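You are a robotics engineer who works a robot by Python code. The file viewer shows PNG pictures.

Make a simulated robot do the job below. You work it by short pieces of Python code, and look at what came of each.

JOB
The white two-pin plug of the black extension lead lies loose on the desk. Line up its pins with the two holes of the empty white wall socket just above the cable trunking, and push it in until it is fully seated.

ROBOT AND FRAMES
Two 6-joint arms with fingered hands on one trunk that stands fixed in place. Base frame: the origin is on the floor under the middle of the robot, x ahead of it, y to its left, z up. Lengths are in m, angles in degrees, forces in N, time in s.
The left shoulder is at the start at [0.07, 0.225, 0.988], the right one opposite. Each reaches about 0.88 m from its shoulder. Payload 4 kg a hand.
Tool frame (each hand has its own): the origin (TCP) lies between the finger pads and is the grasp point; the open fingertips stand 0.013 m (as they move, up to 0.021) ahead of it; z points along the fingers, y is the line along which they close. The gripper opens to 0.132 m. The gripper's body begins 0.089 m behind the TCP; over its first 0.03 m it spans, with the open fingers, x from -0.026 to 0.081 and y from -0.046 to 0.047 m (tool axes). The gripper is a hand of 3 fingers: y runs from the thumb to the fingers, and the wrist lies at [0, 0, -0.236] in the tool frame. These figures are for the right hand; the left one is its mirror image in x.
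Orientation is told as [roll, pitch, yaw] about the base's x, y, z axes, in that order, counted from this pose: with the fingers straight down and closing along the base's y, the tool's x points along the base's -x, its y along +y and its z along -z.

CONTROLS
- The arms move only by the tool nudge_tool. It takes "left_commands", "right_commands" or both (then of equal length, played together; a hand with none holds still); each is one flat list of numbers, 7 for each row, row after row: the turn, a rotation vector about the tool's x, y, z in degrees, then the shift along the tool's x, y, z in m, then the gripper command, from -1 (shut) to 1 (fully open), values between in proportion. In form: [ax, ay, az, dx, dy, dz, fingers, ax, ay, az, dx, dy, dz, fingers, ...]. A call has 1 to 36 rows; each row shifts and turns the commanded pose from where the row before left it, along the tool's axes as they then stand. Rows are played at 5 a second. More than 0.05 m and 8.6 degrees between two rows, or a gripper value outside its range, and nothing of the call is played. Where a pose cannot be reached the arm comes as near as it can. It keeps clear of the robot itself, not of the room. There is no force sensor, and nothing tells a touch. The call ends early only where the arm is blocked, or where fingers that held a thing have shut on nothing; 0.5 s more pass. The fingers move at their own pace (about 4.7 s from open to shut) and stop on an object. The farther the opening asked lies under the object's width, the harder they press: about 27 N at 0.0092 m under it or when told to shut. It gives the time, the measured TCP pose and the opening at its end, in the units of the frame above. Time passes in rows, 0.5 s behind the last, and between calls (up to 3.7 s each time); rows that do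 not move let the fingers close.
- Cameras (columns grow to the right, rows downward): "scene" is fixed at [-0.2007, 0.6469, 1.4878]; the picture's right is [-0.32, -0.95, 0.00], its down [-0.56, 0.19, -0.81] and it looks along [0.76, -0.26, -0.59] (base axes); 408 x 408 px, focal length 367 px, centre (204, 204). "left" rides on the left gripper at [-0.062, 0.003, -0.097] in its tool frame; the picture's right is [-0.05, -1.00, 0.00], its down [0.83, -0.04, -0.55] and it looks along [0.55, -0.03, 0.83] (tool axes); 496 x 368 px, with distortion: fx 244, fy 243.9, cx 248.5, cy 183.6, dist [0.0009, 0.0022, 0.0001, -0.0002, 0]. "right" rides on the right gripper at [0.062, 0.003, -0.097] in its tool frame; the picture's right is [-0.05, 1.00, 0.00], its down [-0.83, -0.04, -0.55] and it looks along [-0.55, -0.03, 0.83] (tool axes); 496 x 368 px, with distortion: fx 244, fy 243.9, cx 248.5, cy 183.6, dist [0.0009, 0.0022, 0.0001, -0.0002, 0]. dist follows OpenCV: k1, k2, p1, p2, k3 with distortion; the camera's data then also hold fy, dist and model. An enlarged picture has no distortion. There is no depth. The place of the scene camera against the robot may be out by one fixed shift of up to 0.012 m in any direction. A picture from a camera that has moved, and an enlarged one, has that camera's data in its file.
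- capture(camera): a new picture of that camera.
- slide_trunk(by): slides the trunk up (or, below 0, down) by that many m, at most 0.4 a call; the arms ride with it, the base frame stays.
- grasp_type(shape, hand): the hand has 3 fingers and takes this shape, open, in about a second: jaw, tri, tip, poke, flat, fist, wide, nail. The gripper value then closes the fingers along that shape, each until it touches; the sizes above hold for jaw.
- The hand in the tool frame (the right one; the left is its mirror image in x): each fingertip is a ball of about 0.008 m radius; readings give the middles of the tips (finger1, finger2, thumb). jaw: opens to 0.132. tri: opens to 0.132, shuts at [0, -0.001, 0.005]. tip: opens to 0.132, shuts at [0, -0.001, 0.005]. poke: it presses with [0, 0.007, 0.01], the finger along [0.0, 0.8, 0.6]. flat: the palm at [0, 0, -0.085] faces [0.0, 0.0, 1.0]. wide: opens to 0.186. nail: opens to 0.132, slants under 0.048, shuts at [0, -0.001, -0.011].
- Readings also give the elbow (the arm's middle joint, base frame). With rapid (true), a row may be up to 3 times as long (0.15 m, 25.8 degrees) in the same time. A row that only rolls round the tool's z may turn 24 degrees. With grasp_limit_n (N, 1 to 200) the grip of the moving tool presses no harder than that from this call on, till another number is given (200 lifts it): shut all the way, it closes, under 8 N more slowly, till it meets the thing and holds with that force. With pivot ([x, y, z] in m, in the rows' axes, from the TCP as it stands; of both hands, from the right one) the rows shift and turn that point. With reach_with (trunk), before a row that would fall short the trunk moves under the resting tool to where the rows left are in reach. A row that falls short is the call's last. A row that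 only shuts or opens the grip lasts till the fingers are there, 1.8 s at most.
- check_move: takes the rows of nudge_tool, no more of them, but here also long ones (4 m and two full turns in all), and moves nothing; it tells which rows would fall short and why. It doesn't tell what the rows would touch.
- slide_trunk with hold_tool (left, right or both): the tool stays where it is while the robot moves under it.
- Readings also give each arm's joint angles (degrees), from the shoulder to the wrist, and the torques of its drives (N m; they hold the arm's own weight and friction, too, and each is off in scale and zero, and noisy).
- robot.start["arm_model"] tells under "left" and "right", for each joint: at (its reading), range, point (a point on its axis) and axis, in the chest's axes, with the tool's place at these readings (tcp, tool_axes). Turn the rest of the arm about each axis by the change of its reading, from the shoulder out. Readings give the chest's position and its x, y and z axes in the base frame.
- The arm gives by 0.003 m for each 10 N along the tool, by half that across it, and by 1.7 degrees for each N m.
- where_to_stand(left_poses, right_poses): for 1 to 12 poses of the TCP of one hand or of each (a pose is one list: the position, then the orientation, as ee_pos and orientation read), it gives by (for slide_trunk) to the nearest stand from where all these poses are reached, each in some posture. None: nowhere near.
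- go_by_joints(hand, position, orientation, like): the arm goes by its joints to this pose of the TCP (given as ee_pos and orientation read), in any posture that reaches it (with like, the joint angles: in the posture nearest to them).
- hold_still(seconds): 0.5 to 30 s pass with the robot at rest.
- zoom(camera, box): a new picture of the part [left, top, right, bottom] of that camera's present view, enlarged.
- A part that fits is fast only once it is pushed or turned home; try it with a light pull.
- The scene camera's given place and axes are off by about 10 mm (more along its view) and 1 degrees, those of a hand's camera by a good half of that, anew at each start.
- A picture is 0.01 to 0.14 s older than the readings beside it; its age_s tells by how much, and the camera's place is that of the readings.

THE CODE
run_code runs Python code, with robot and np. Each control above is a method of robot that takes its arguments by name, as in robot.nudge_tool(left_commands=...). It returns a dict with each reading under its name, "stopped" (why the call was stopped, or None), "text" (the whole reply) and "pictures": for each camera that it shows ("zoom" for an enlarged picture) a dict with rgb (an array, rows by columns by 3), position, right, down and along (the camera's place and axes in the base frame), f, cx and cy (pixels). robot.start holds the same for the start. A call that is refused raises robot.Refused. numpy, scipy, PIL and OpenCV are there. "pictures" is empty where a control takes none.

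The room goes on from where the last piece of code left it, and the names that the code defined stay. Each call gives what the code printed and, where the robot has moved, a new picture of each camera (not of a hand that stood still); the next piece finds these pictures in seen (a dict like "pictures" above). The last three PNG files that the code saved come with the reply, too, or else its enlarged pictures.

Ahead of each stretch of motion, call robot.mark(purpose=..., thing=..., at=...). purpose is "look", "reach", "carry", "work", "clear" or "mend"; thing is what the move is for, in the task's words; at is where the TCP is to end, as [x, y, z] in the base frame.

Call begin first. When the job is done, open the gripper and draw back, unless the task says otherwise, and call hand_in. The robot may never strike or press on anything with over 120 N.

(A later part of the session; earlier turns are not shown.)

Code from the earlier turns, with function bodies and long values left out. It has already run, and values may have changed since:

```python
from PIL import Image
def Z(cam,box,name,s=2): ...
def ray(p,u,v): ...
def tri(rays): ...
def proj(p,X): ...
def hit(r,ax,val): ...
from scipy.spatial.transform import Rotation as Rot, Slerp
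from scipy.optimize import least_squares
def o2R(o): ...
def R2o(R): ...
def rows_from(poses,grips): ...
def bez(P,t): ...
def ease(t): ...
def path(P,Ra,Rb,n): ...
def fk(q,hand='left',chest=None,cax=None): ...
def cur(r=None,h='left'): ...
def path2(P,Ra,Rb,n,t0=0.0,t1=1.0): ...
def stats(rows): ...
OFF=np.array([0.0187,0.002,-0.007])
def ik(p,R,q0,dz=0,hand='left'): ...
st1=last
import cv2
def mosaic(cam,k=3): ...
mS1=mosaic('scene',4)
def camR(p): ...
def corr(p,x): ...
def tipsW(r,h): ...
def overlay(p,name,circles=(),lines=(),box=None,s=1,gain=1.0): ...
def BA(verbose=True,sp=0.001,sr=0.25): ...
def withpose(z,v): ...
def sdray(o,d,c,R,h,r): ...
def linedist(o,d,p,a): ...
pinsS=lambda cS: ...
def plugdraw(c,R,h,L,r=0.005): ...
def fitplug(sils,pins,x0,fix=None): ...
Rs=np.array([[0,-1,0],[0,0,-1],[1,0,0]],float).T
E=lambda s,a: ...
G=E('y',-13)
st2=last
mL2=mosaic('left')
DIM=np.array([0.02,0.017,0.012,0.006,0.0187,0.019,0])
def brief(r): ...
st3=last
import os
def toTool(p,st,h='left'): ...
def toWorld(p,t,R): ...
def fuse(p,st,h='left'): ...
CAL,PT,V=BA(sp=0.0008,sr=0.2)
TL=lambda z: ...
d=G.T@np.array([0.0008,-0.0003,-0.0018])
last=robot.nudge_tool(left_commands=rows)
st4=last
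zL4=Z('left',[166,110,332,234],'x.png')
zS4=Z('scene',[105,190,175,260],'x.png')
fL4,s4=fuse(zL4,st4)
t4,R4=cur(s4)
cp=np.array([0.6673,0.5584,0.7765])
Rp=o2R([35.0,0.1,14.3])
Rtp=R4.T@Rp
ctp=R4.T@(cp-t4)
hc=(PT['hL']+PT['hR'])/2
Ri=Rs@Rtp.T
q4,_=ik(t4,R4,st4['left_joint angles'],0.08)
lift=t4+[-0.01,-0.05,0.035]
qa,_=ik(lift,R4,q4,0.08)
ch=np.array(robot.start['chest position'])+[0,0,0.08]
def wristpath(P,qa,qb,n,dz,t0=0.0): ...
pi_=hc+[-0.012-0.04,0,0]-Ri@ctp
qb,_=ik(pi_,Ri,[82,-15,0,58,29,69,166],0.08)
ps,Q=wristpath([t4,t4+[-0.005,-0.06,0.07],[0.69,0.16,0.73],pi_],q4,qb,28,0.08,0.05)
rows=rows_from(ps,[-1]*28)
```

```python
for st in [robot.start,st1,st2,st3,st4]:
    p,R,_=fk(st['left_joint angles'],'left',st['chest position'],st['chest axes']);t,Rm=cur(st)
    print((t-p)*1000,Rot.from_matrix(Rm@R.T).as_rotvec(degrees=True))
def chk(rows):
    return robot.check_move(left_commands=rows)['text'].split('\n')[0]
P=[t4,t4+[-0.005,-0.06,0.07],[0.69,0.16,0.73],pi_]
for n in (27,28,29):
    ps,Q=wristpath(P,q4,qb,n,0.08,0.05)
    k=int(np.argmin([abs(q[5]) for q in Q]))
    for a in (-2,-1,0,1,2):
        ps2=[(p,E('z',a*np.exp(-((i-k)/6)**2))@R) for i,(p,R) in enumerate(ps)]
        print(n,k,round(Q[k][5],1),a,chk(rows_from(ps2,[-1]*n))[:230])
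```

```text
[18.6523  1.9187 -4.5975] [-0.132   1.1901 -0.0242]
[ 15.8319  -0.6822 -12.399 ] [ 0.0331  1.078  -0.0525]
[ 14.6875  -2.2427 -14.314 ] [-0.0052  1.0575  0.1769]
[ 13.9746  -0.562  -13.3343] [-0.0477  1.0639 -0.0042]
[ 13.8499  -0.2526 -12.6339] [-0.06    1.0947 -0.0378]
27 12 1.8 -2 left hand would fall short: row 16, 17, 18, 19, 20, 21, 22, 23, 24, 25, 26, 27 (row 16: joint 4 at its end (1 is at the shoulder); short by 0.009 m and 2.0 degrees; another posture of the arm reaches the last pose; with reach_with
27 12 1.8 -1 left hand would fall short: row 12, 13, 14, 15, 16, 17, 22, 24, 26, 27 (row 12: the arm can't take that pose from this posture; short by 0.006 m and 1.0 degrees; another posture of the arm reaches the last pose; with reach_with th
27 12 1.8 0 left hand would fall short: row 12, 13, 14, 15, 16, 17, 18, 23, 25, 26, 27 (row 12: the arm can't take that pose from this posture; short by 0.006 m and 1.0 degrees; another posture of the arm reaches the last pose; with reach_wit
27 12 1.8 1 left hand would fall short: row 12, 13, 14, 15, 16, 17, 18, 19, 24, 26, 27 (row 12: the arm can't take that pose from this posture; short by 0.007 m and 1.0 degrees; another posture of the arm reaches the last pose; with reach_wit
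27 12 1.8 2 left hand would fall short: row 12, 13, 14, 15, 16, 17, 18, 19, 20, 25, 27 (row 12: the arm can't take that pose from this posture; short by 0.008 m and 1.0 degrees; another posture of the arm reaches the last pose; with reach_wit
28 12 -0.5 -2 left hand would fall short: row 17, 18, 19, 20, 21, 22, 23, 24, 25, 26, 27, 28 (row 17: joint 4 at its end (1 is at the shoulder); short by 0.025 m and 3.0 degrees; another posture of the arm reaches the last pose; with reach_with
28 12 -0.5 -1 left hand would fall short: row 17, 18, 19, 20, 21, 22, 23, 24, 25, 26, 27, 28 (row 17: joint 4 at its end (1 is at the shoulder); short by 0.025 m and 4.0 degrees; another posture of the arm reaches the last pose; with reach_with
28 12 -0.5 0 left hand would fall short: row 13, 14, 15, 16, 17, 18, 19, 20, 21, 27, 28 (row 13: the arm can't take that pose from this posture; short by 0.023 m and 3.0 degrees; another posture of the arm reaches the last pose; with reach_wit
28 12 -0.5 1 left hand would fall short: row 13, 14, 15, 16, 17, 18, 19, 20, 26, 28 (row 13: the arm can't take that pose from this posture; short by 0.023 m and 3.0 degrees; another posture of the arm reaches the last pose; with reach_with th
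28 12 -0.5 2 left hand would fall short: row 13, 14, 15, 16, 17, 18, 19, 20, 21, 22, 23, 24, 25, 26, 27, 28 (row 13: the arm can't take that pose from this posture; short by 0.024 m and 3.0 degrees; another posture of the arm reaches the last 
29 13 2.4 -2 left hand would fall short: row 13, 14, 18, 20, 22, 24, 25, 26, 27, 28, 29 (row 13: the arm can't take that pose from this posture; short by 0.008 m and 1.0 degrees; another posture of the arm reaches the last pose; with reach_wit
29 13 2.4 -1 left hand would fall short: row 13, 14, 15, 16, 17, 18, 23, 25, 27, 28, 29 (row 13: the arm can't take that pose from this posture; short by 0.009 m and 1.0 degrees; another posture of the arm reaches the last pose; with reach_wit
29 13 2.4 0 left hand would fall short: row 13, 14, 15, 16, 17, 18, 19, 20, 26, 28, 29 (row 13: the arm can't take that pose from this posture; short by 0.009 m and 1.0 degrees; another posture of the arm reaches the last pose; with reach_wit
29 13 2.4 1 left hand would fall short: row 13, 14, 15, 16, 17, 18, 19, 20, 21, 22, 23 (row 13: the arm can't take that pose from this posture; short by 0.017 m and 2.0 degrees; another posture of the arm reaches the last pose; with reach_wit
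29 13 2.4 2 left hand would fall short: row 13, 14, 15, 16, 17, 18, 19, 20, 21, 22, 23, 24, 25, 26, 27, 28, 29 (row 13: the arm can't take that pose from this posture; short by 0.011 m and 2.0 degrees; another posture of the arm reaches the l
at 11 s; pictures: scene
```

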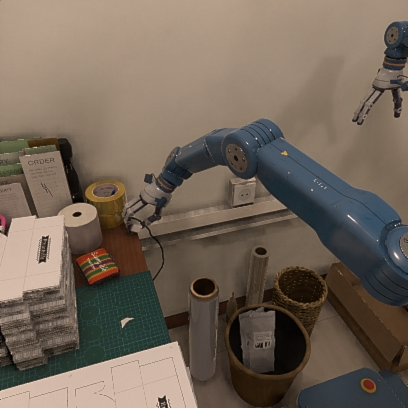

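```python
_fk0=fk;RY=E('y',1.09)
def fk(q,hand='left',chest=None,cax=None):
    p,R,pts=_fk0(q,hand,chest,cax);return RY@p,RY@R,pts
OFF=np.array([0.0008,0.001,0.0])
q4,_=ik(t4,R4,st4['left_joint angles'],0.08);print(q4,st4['left_joint angles'])
qb,_=ik(pi_,Ri,[82,-15,0,58,29,69,166],0.08);print(qb)
for n in (27,28,29,36):
    ps,Q=wristpath(P,q4,qb,n,0.08,0.05)
    k=int(np.argmin([abs(q[5]) for q in Q]))
    print(n,k,round(Q[k][5],1),[round(q[6],1) for q in Q[-4:]],chk(rows_from(ps,[-1]*n))[:230])
print(robot.where_to_stand(left_poses=[[*map(float,hc+[-0.012-so,0,0]-Ri@ctp),*map(float,R2o(Ri))] for so in (-0.008,0.02,0.045)])['text'])
```

```text
[110.0091  20.9184   0.      54.2165 -55.4069 -48.7348 115.6126] [109.9, 20.8, 0.0, 54.2, -55.5, -48.7, 115.8]
[ 86.0246 -17.1995   0.      69.3713  30.9515  77.4792 170.569 ]
27 12 2.4 [np.float64(165.2), np.float64(167.1), np.float64(168.9), np.float64(170.6)] left hand would fall short: row 12, 13, 14, 15, 16, 17, 18, 19, 24, 26, 27 (row 12: the arm can't take that pose from this posture; short by 0.006 m and 1.0 degrees; another posture of the arm reaches the last pose; with reach_wit
28 12 0.0 [np.float64(165.4), np.float64(167.2), np.float64(169.0), np.float64(170.6)] left hand would fall short: row 13, 14, 15, 16, 17, 18, 19, 20, 26, 28 (row 13: the arm can't take that pose from this posture; short by 0.021 m and 3.0 degrees; another posture of the arm reaches the last pose; with reach_with th
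29 12 -2.1 [np.float64(165.6), np.float64(167.4), np.float64(169.0), np.float64(170.6)] left hand would fall short: row 13, 14, 15, 16, 17, 18, 19, 20, 21, 27, 28, 29 (row 13: the arm can't take that pose from this posture; short by 0.009 m and 1.0 degrees; another posture of the arm reaches the last pose; with reach
36 15 -1.7 [np.float64(166.7), np.float64(168.0), np.float64(169.3), np.float64(170.6)] left hand would fall short: row 16, 17, 18, 19, 20, 21, 26, 28, 30, 32, 34, 36 (row 16: the arm can't take that pose from this posture; short by 0.006 m and 1.0 degrees; another posture of the arm reaches the last pose; with reach
by: -0.1
at 11 s; pictures: scene
```

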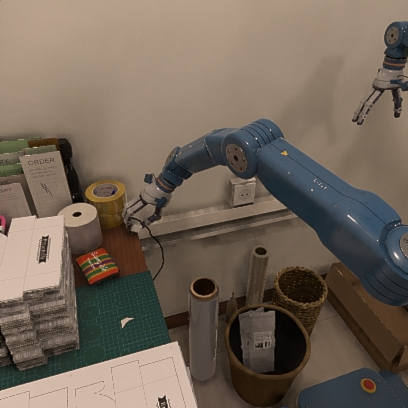

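```python
def wts(p,R): return robot.where_to_stand(left_poses=[[*map(float,p),*map(float,R2o(R))]])['text']
for ddz in (-0.1,-0.05,0,0.03,0.05):
    for so in (-0.008,0.0,0.02,0.045):
        p=hc+[-0.012-so,0,-ddz]-Ri@ctp
        q,e=ik(p,Ri,qb,0.08)
        print(ddz,so,q.round(1),wts(p,Ri))
```

```text
-0.1 -0.008 [101.  -18.5   0.   75.4  33.9  68.4 169.5] by: 0.0
-0.1 0.0 [101.8 -19.    0.   77.6  34.1  69.6 170.5] by: 0.0
-0.1 0.02 [103.5 -20.4   0.   82.8  34.8  72.3 172.9] by: 0.0
-0.1 0.045 [105.4 -22.4   0.   88.8  36.   75.5 175.9] by: 0.0
-0.05 -0.008 [ 91.7 -16.7   0.   66.4  31.9  69.5 167.6] by: -0.1
-0.05 0.0 [ 92.5 -17.1   0.   68.8  32.1  70.8 168.5] by: -0.1
-0.05 0.02 [ 94.3 -18.3   0.   74.5  32.7  74.  170.9] by: 0.0
-0.05 0.045 [ 96.1 -19.8   0.   80.8  33.6  77.8 173.7] by: 0.0
0 -0.008 [ 81.3 -14.9   0.   54.4  29.9  68.6 165. ] by: -0.1
0 0.0 [ 82.3 -15.3   0.   57.3  30.   70.2 166. ] by: -0.1
0 0.02 [ 84.4 -16.2   0.   63.7  30.4  74.  168.4] by: -0.1
0 0.045 [ 86.4 -17.5   0.   70.7  31.1  78.3 171.1] by: -0.1
0.03 -0.008 [ 73.9 -13.9   0.   44.6  28.8  66.5 162.9] by: -0.2
0.03 0.0 [ 75.2 -14.2   0.   48.1  28.8  68.5 164. ] by: -0.2
0.03 0.02 [ 77.8 -15.    0.   55.5  29.   72.8 166.6] by: -0.1
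0.03 0.045 [ 80.2 -16.1   0.   63.3  29.6  77.6 169.3] by: -0.1
0.05 -0.008 [ 67.9 -13.2   0.   35.7  28.1  64.  160.9] by: -0.2
0.05 0.0 [ 69.7 -13.5   0.   40.1  28.   66.4 162.3] by: -0.2
0.05 0.02 [ 73.  -14.3   0.   48.9  28.1  71.4 165.2] by: -0.2
0.05 0.045 [ 75.7 -15.3   0.   57.6  28.5  76.7 168.1] by: -0.1
at 11 s; pictures: scene
```

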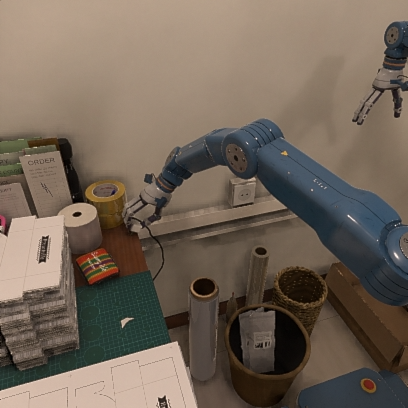

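```python
for a in (-50,-54,-56,-58,-60,-62,-66,-70,-80):
    print(a,115.8-a,chk([0,0,a,0,0,0,-1])[:170])
# how near to j6=0 do rows get?
ch=np.array(robot.start['chest position'])+[0,0,0.08]
poses=[(t4,R4)]
for j6 in (-40,-30,-20,-15,-10,-7,-4,-2,0,2,5,10):
    q=np.array([125,25,0,85,-40,j6,125.]);p,R,_=fk(q,'left',ch);U,_,W=np.linalg.svd(R);poses.append((p+OFF,U@W))
print(chk(rows_from(poses,[-1]*12)))
```

```text
-50 165.8 every row is in reach
-54 169.8 every row is in reach
-56 171.8 every row is in reach
-58 173.8 every row is in reach
-60 175.8 every row is in reach
-62 177.8 every row is in reach
-66 181.8 left hand would fall short: row 1 (row 1: joint 6 at its end (1 is at the shoulder); short by 0.001 m and 3.0 degrees; another posture of the arm reaches the last pose; w
-70 185.8 left hand would fall short: row 1 (row 1: joint 6 at its end (1 is at the shoulder); short by 0.001 m and 7.0 degrees; another posture of the arm reaches the last pose; w
-80 195.8 left hand would fall short: row 1 (row 1: joint 6 at its end (1 is at the shoulder); short by 0.002 m and 16.0 degrees; another posture of the arm reaches the last pose; 
left hand would fall short: row 10, 11, 12 (row 10: the arm can't take that pose from this posture; short by 0.005 m and 1.0 degrees; another posture of the arm reaches the last pose; with reach_with the robot looks for a place from which the rows are in reach)
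at 11 s; pictures: scene
```

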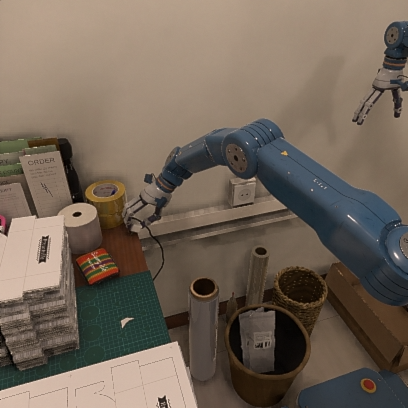

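```python
def orth(R):
    U,_,W=np.linalg.svd(R);return U@W
pA=np.array([0.655,0.46,0.815]);RA=o2R([28,-22,5])
qA,_=ik(pA,RA,q4,0.08);print(qA)
qB=np.array([115,-7,0,103,9,48,157.]);pB,RB_,_=fk(qB,'left',ch);pB=pB+OFF;RB_=orth(RB_);print(pB,R2o(RB_),RB_)
for t in np.linspace(0,1,11):
    q=qA+(qB-qA)*t;p,R,pts=fk(q,'left',ch);p=p+OFF
    print(q.round(0),p.round(3),'pins',(p+R@(ctp+Rtp@[0,0,0.031])).round(3),'cam',(p+R@[-0.081,0,-0.09]).round(3),'cord',(-R@Rtp[:,0]).round(2),'d',np.linalg.norm(p-[0.65,0.65,0.44]).round(3))
ps=path2([t4,t4+[-0.002,-0.015,0.035],pA],R4,RA,8,0.15);rows=rows_from(ps,[-1]*8);print(stats(rows),chk(rows))
print([min((p+R@(ctp+Rtp@[s*.0095,0,0.031]))[2] for s in (-1,1)).round(3) for p,R in ps])
```

```text
[127.7926  17.9731   0.      84.7144 -73.0693 -35.2255 144.212 ]
[0.6875 0.2016 0.7417] [-56.6634 -20.6673  80.0301] [[-0.162  -0.4902  0.8564]
 [-0.9215  0.3856  0.0464]
 [-0.3529 -0.7817 -0.5142]]
[128.  18.   0.  85. -73. -35. 144.] [0.655 0.46  0.815] pins [0.659 0.477 0.781] cam [0.704 0.422 0.919] cord [0.96 0.19 0.18] d 0.42
[127.  15.   0.  87. -65. -27. 145.] [0.659 0.409 0.786] pins [0.664 0.42  0.75 ] cam [0.703 0.389 0.897] cord [0.95 0.24 0.19] d 0.422
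[125.  13.   0.  88. -57. -19. 147.] [0.663 0.36  0.764] pins [0.67  0.365 0.727] cam [0.701 0.359 0.879] cord [0.93 0.29 0.2 ] d 0.436
[124.  10.   0.  90. -48. -10. 148.] [0.667 0.315 0.749] pins [0.676 0.315 0.711] cam [0.698 0.333 0.864] cord [0.91 0.37 0.21] d 0.456
[123.   8.   0.  92. -40.  -2. 149.] [0.672 0.275 0.738] pins [0.683 0.272 0.702] cam [0.693 0.311 0.852] cord [0.87 0.45 0.21] d 0.479
[121.   5.   0.  94. -32.   6. 151.] [0.677 0.243 0.732] pins [0.691 0.236 0.698] cam [0.687 0.294 0.842] cord [0.82 0.54 0.21] d 0.502
[120.   3.   0.  96. -24.  15. 152.] [0.682 0.219 0.73 ] pins [0.7   0.21  0.697] cam [0.679 0.281 0.834] cord [0.75 0.63 0.21] d 0.52
[119.   0.   0.  98. -16.  23. 153.] [0.687 0.203 0.73 ] pins [0.708 0.193 0.7  ] cam [0.67  0.273 0.827] cord [0.67 0.71 0.21] d 0.534
[118.  -2.   0.  99.  -7.  31. 154.] [0.69  0.195 0.732] pins [0.715 0.185 0.704] cam [0.657 0.27  0.822] cord [0.58 0.79 0.21] d 0.542
[116.  -5.   0. 101.   1.  40. 156.] [0.691 0.195 0.736] pins [0.719 0.187 0.711] cam [0.642 0.27  0.818] cord [0.47 0.86 0.21] d 0.544
[115.  -7.   0. 103.   9.  48. 157.] [0.687 0.202 0.742] pins [0.719 0.196 0.72 ] cam [0.624 0.272 0.817] cord [0.35 0.91 0.23] d 0.542
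(8, np.float64(2.56), np.float64(0.018)) every row is in reach
[np.float64(0.751), np.float64(0.757), np.float64(0.763), np.float64(0.77), np.float64(0.775), np.float64(0.778), np.float64(0.78), np.float64(0.78), np.float64(0.779)]
at 11 s; pictures: scene
```

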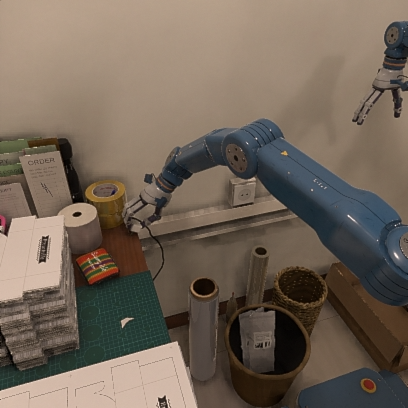

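```python
qB=np.array([116,-5,0,101,2,40,156.]);pB,RB_,_=fk(qB,'left',ch);pB=pB+OFF;RB_=orth(RB_)
robot.mark(purpose='carry',thing='white two-pin plug',at=[float(v) for v in pi_])
last=robot.nudge_tool(left_commands=rows);brief(last);st5=last
L5=robot.capture(camera='left')['pictures']['left'];Image.fromarray(L5['rgb']).resize((992,736),Image.BICUBIC).save('a.png')
if last['stopped'] is None and 0.028<last['left_gripper_width']<0.034:
    last=robot.go_by_joints(hand='left',position=[float(v) for v in pB],orientation=[float(v) for v in R2o(RB_)],like=[float(v) for v in qB]);brief(last);st6=last
```

```text
stopped None
clock 12.7
left_ee_pos [0.6558, 0.4598, 0.8145]
left_orientation [28.5, -21.8, 4.8]
left_gripper_width 0.0294
left_fingertips [[-0.0115, 0.0232, 0.0051], [0.0123, 0.0229, 0.0049], [-0.0002, -0.0214, 0.0023]]
left_joint angles [127.5, 17.5, 0.0, 84.5, -72.8, -35.5, 144.2]
left_joint torques [13.7, -4.32, 1.42, -6.71, -0.44, 0.18, -0.24]
Traceback (most recent call last):
  File "code32", line 6, in <module>
    last=robot.go_by_joints(hand='left',position=[float(v) for v in pB],orientation=[float(v) for v in R2o(RB_)],like=[float(v) for v in qB]);brief(last);st6=last
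Refused: it found no way there; nothing moved
at 13 s; pictures: scene, left, a.png
```

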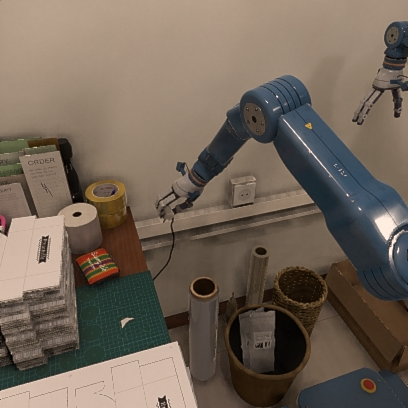

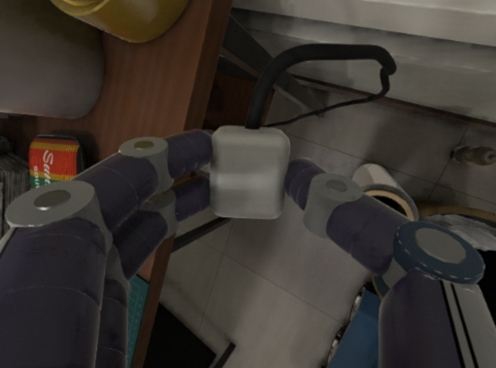

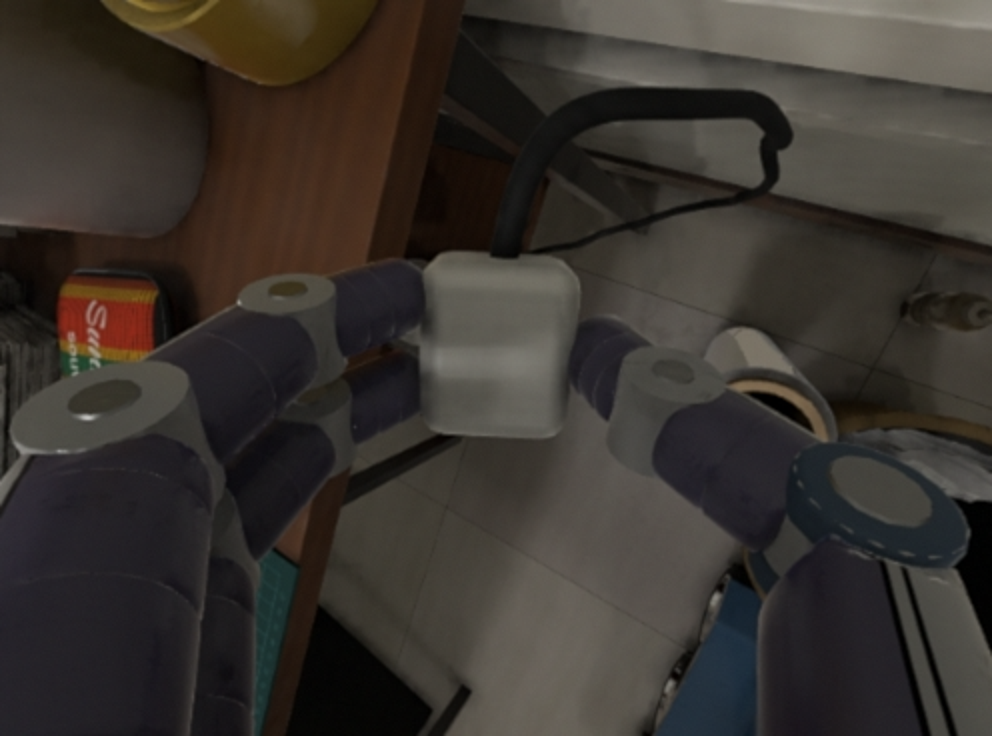

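```python
zL5=Z('left',[166,110,332,234],'x.png');zS5=Z('scene',[135,175,205,245],'x.png')
overlay(TL(zL5),'a.png',[(np.array(t),0.008) for t in st5['left_fingertips']],lines=plugdraw(ctp,Rtp,DIM[:3],DIM[4],DIM[3]),s=2,gain=1.5)
overlay(corr(zS5,CAL['scene']),'b.png',s=2,gain=1.4);os.remove('x.png')
fL5,s5=fuse(zL5,st5);t5,R5=cur(s5)
print(wts(pB,RB_))
for q in ([116,-5,0,101,2,40,156.],[120,3,0,96,-24,15,152],[119,0,0,98,-30,30,153],[110,-10,0,97,25,55,160],[116,-5,0,101,-30,40,140]):
    p,R,_=fk(q,'left',ch);print(q,wts(p+OFF,orth(R)),chk(rows_from([(t5,R5),(p+OFF,orth(R))],[-1])))
```

```text
by: 0.0
[116, -5, 0, 101, 2, 40, 156.0] by: 0.0 left hand would fall short: row 1 (row 1: joint 6 at its end (1 is at the shoulder); short by 0.177 m and 51.0 degrees; another posture of the arm reaches the last pose; with reach_with the robot looks for a place from which the rows are in reach)
[120, 3, 0, 96, -24, 15, 152] by: 0.0 left hand would fall short: row 1 (row 1: joint 6 at its end (1 is at the shoulder); short by 0.062 m and 13.0 degrees; another posture of the arm reaches the last pose; with reach_with the robot looks for a place from which the rows are in reach)
[119, 0, 0, 98, -30, 30, 153] by: 0.0 left hand would fall short: row 1 (row 1: joint 6 at its end (1 is at the shoulder); short by 0.123 m and 25.0 degrees; another posture of the arm reaches the last pose; with reach_with the robot looks for a place from which the rows are in reach)
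[110, -10, 0, 97, 25, 55, 160] by: 0.0 left hand would fall short: row 1 (row 1: joint 6 at its end (1 is at the shoulder); short by 0.189 m and 76.0 degrees; another posture of the arm reaches the last pose; with reach_with the robot looks for a place from which the rows are in reach)
[116, -5, 0, 101, -30, 40, 140] by: 0.0 left hand would fall short: row 1 (row 1: joint 6 at its end (1 is at the shoulder); short by 0.197 m and 33.0 degrees; another posture of the arm reaches the last pose; with reach_with the robot looks for a place from which the rows are in reach)
at 13 s; pictures: scene, a.png, b.png
```

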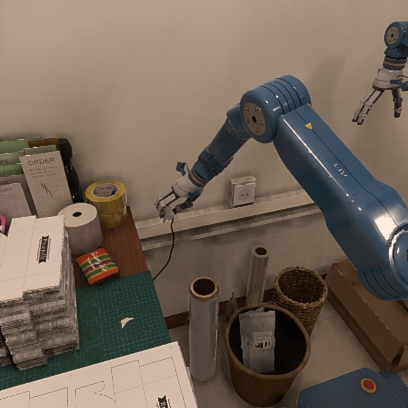

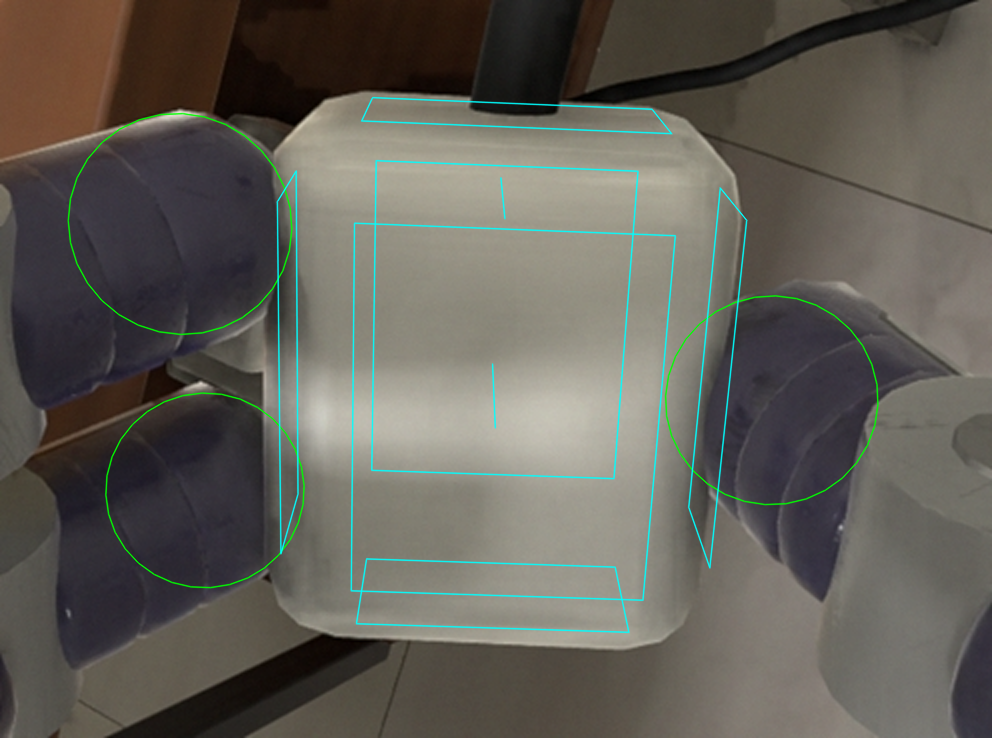

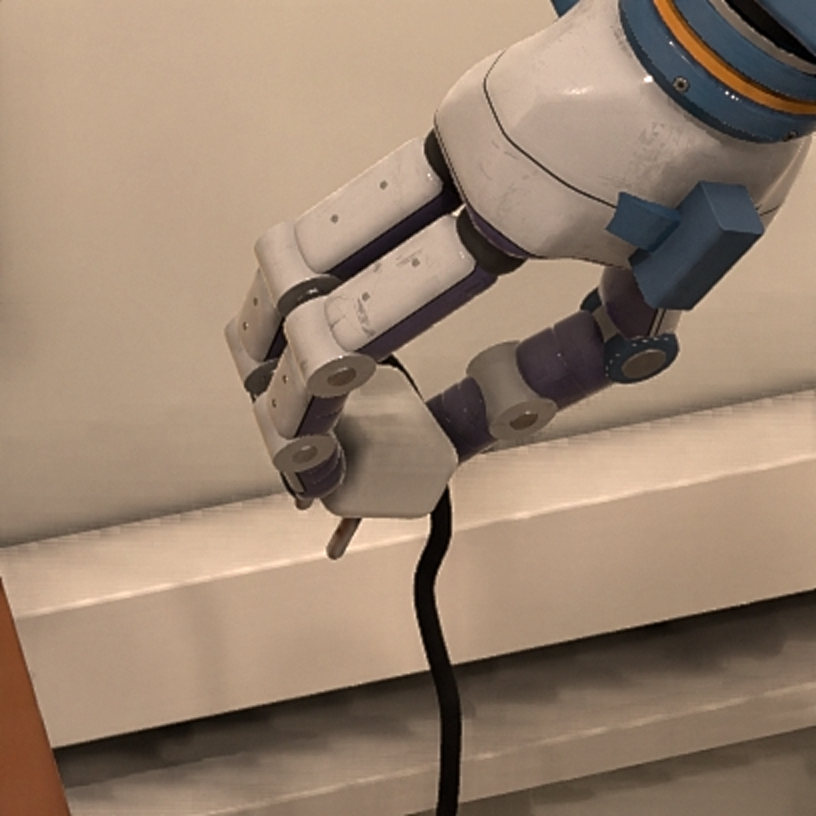

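```python
for kw in [dict(position=[2.0,0.2,0.7],orientation=[0,0,0]),dict(position=[1.15,0.2,0.7],orientation=[0,0,0]),dict(position=[0.8,0.2,1.2],orientation=[0,60,0],like=[116,-5,0,101,2,40,156.])]:
    print(robot.where_to_stand(left_poses=[kw['position']+kw['orientation']])['text'])
    try: print(robot.go_by_joints(hand='left',**kw)['text'])
    except robot.Refused as e: print('refused:',e)
print(pB,R2o(RB_),qB)
```

```text
by: None
refused: it found no way there; nothing moved
by: None
refused: it found no way there; nothing moved
by: None
refused: it found no way there; nothing moved
[0.6909 0.1947 0.7348] [-50.9467 -20.7429  72.5459] [116.  -5.   0. 101.   2.  40. 156.]
at 13 s; pictures: scene
```

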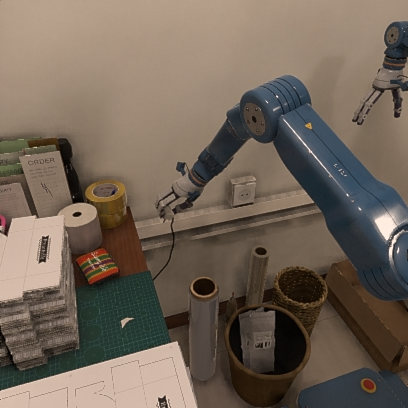

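```python
q5=np.array(st5['left_joint angles'])
cands=[([116,-5,0,101,2,40,156.],False),([119,0,0,98,-16,30,150],True),([120,3,0,96,-24,20,145],True),([116,-5,0,101,2,40,140.],True)]
for q,use in cands:
    q=np.array(q,float);p,R,_=fk(q,'left',ch);p=p+OFF;R=orth(R)
    mx=max((lambda a:(a[0]+a[1]@(ctp+Rtp@[0,0,0.031]))[0])(fk(q5+(q-q5)*t,'left',ch)) for t in np.linspace(0,1,21))
    print(q,p,round(mx,3))
    if mx>0.74: continue
    kw=dict(hand='left',position=[round(float(v),4) for v in p],orientation=[round(float(v),2) for v in R2o(R)])
    if use: kw['like']=[float(v) for v in q]
    try:
        last=robot.go_by_joints(**kw);brief(last);st6=last;break
    except robot.Refused as e: print('refused:',e)
```

```text
[116.  -5.   0. 101.   2.  40. 156.] [0.6909 0.1947 0.7348] 0.719
refused: it found no way there; nothing moved
[119.   0.   0.  98. -16.  30. 150.] [0.7023 0.1923 0.7492] 0.726
refused: it found no way there; nothing moved
[120.   3.   0.  96. -24.  20. 145.] [0.6941 0.2114 0.7405] 0.713
stopped None
clock 14.5
left_ee_pos [0.6943, 0.2119, 0.7402]
left_orientation [-31.7, -29.0, 40.6]
left_gripper_width 0.0293
left_fingertips [[-0.0115, 0.0232, 0.0051], [0.0123, 0.0229, 0.0049], [-0.0002, -0.0214, 0.0023]]
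left_joint angles [120.0, 3.1, 0.0, 95.9, -25.0, 19.6, 145.6]
left_joint torques [14.5, -1.14, 1.37, -5.64, 0.0, 1.31, -0.2]
at 15 s; pictures: scene, left
```

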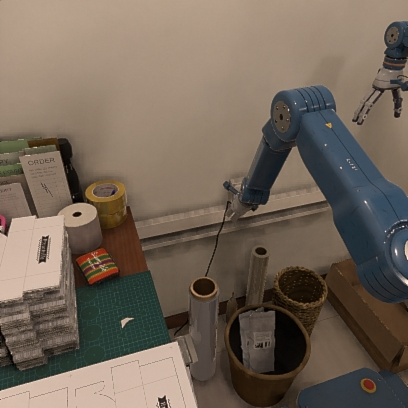

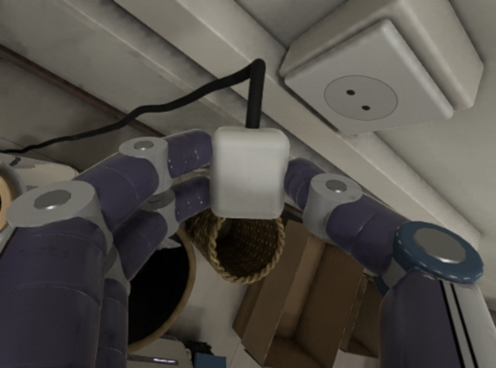

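```python
mL6=mosaic('left');mS6=mosaic('scene',4);mR6=mosaic('right')
Image.fromarray(mL6['rgb']).save('a.png');Image.fromarray(mS6['rgb'][600:1632,400:1400]).save('b.png');Image.fromarray(mR6['rgb'][0:600,800:]).resize((1376,1200),Image.BICUBIC).save('c.png')
```

```text
at 18 s; pictures: a.png, b.png, c.png
```

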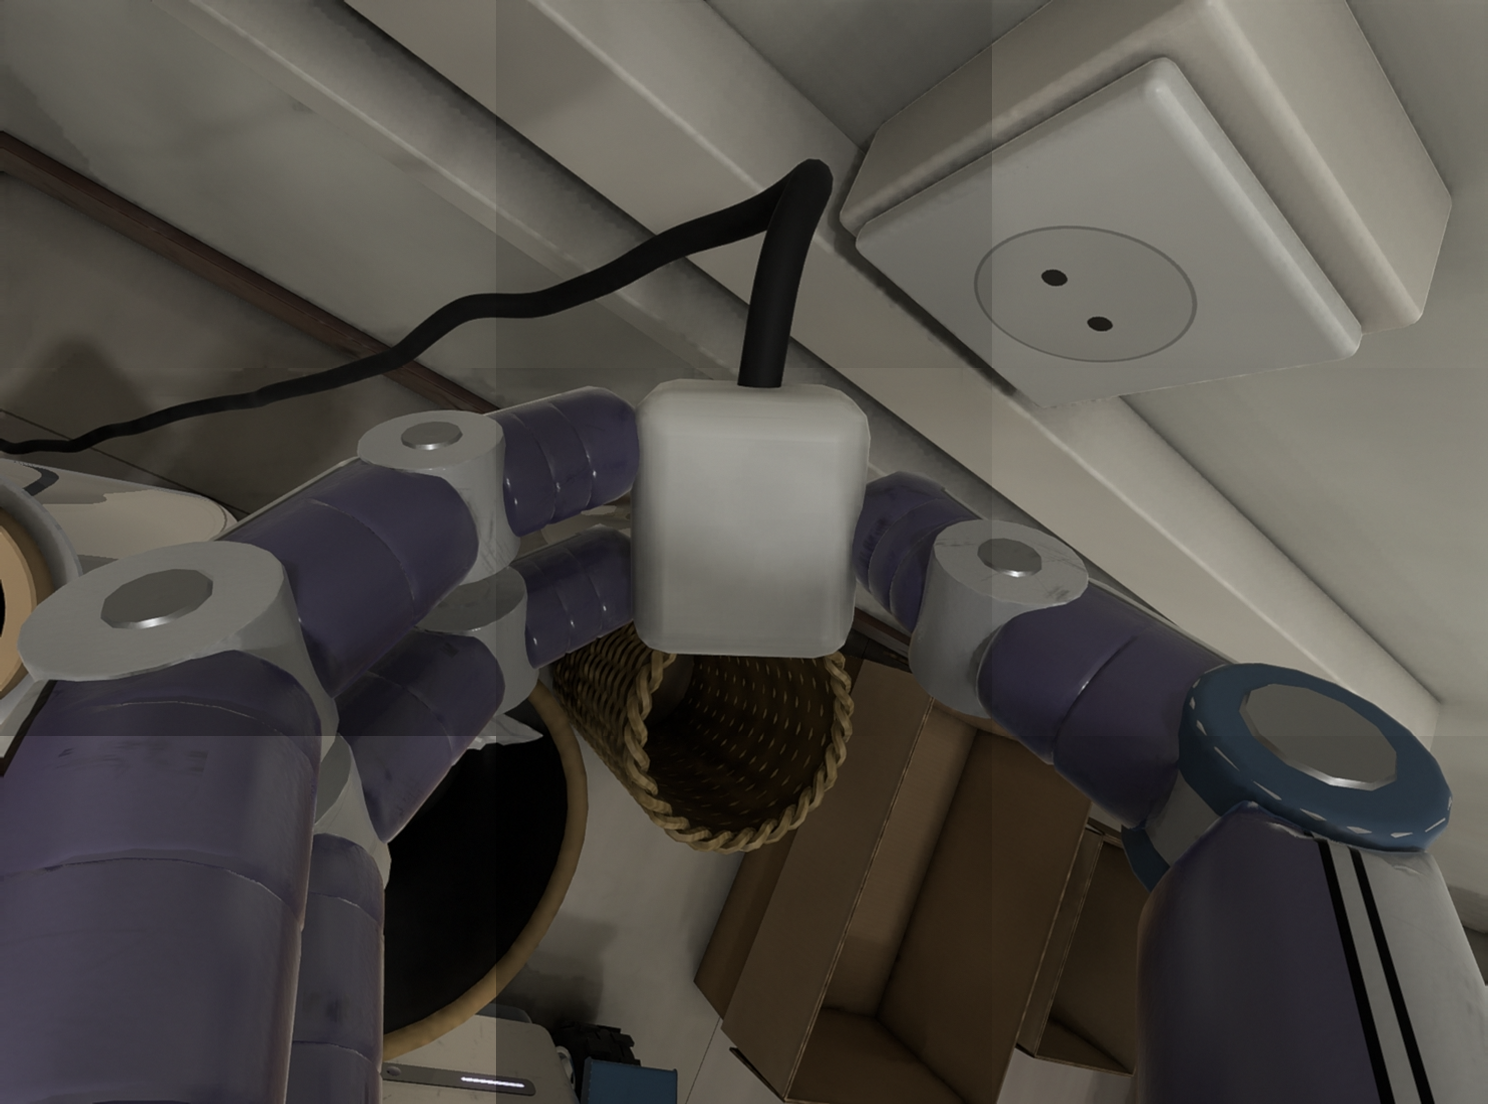

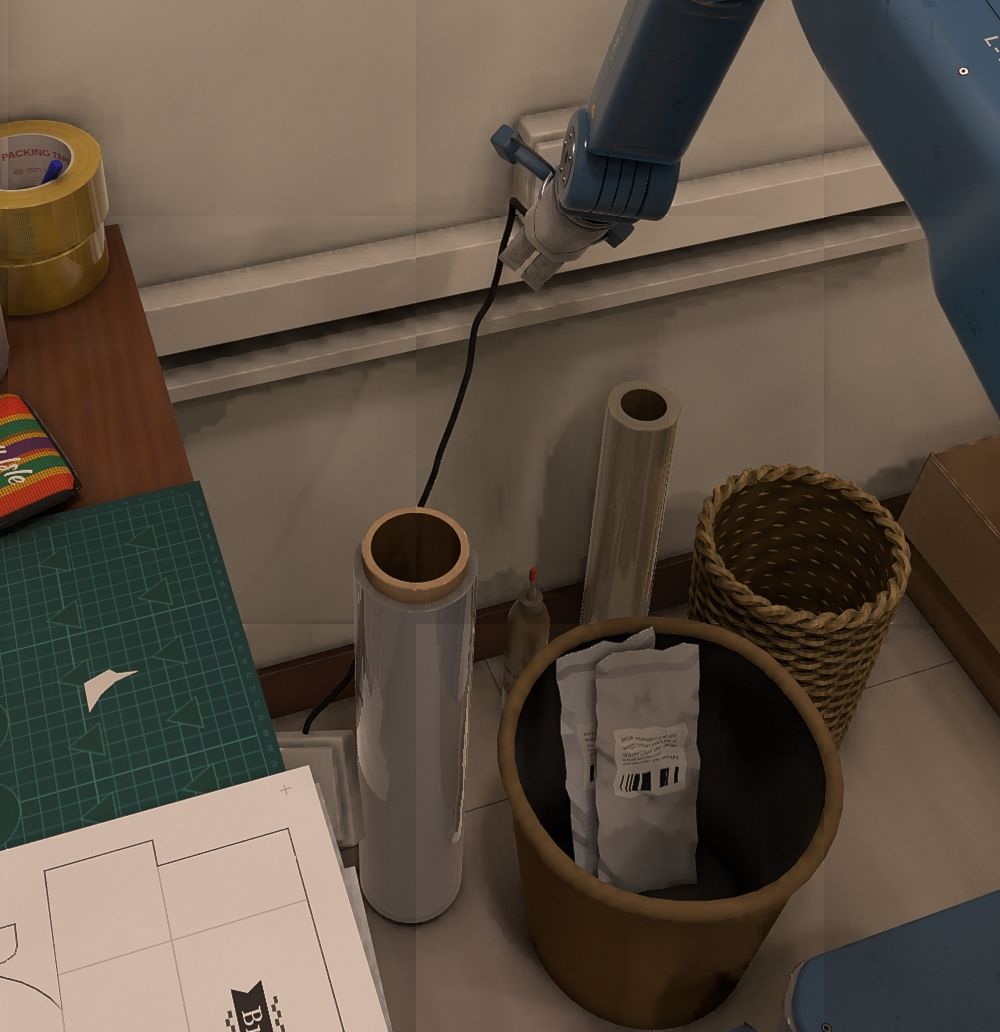

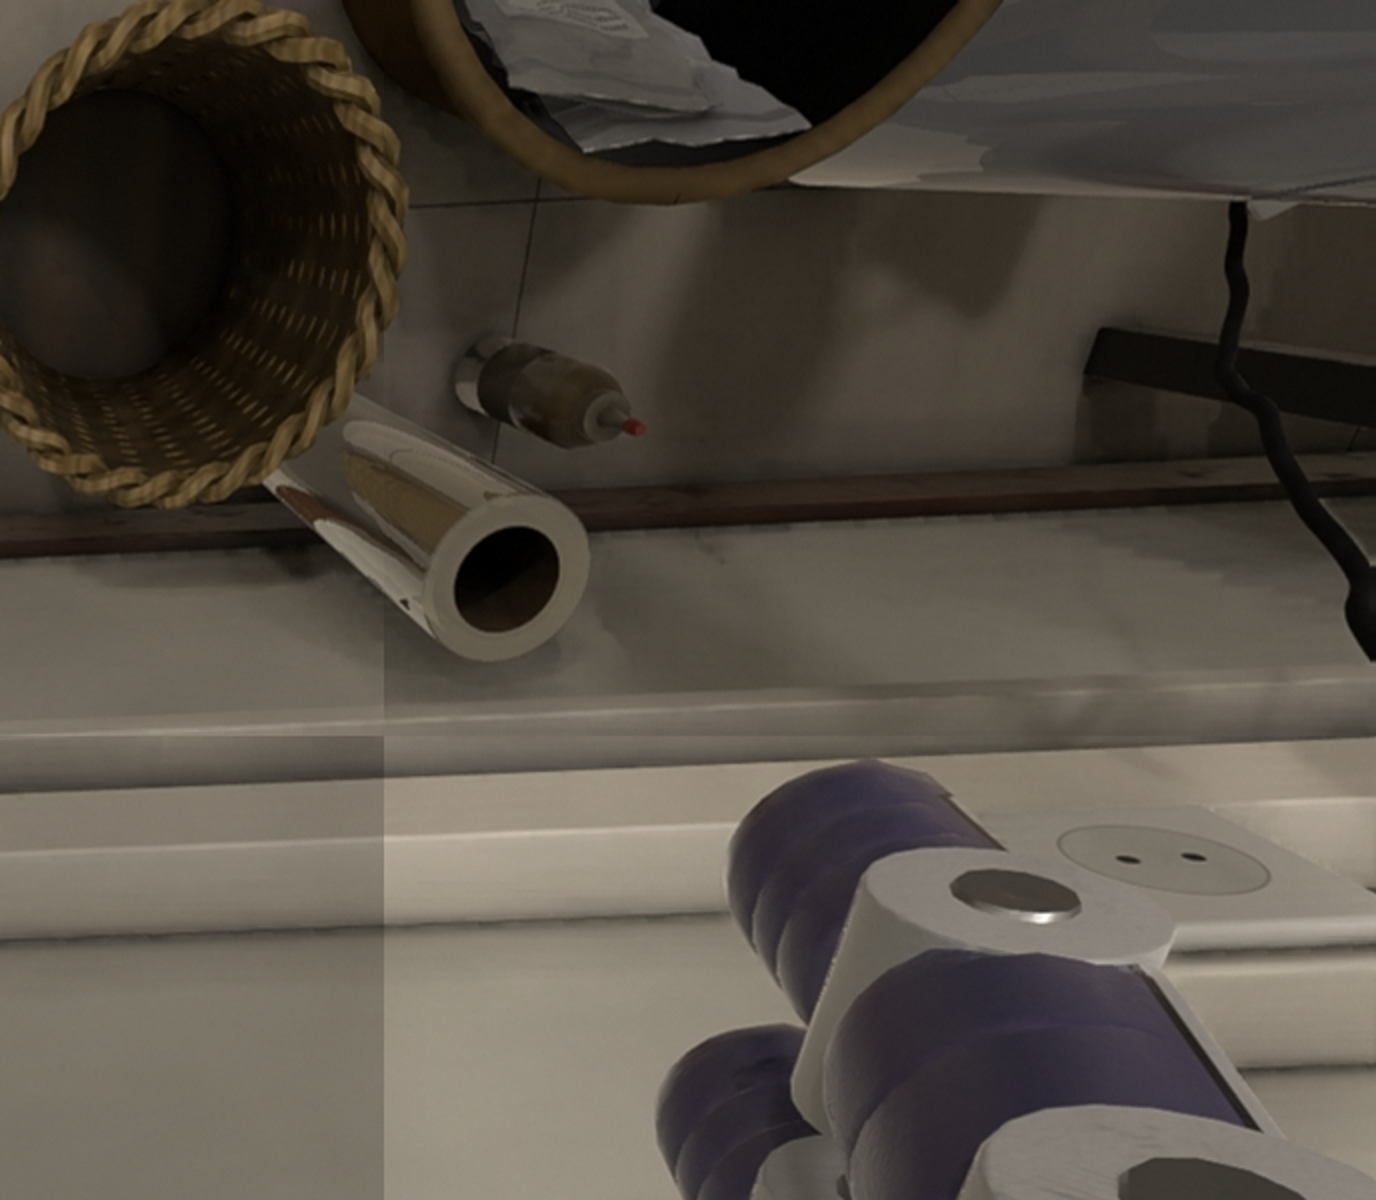

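```python
zb=Z('scene',[140,300,220,380],'a.png')
Image.fromarray(np.clip(mS1['rgb'][1200:1520,560:880]*1.6,0,255).astype(np.uint8)).resize((816,816),Image.BICUBIC).save('b.png')
i1=np.clip(cv2.resize(mL2['rgb'][100:720,700:1250],None,fx=1.6,fy=1.6,interpolation=cv2.INTER_CUBIC)*2.0,0,255).astype(np.uint8)
Image.fromarray(i1).save('c.png')
```

```text
at 18 s; pictures: a.png, b.png, c.png
```

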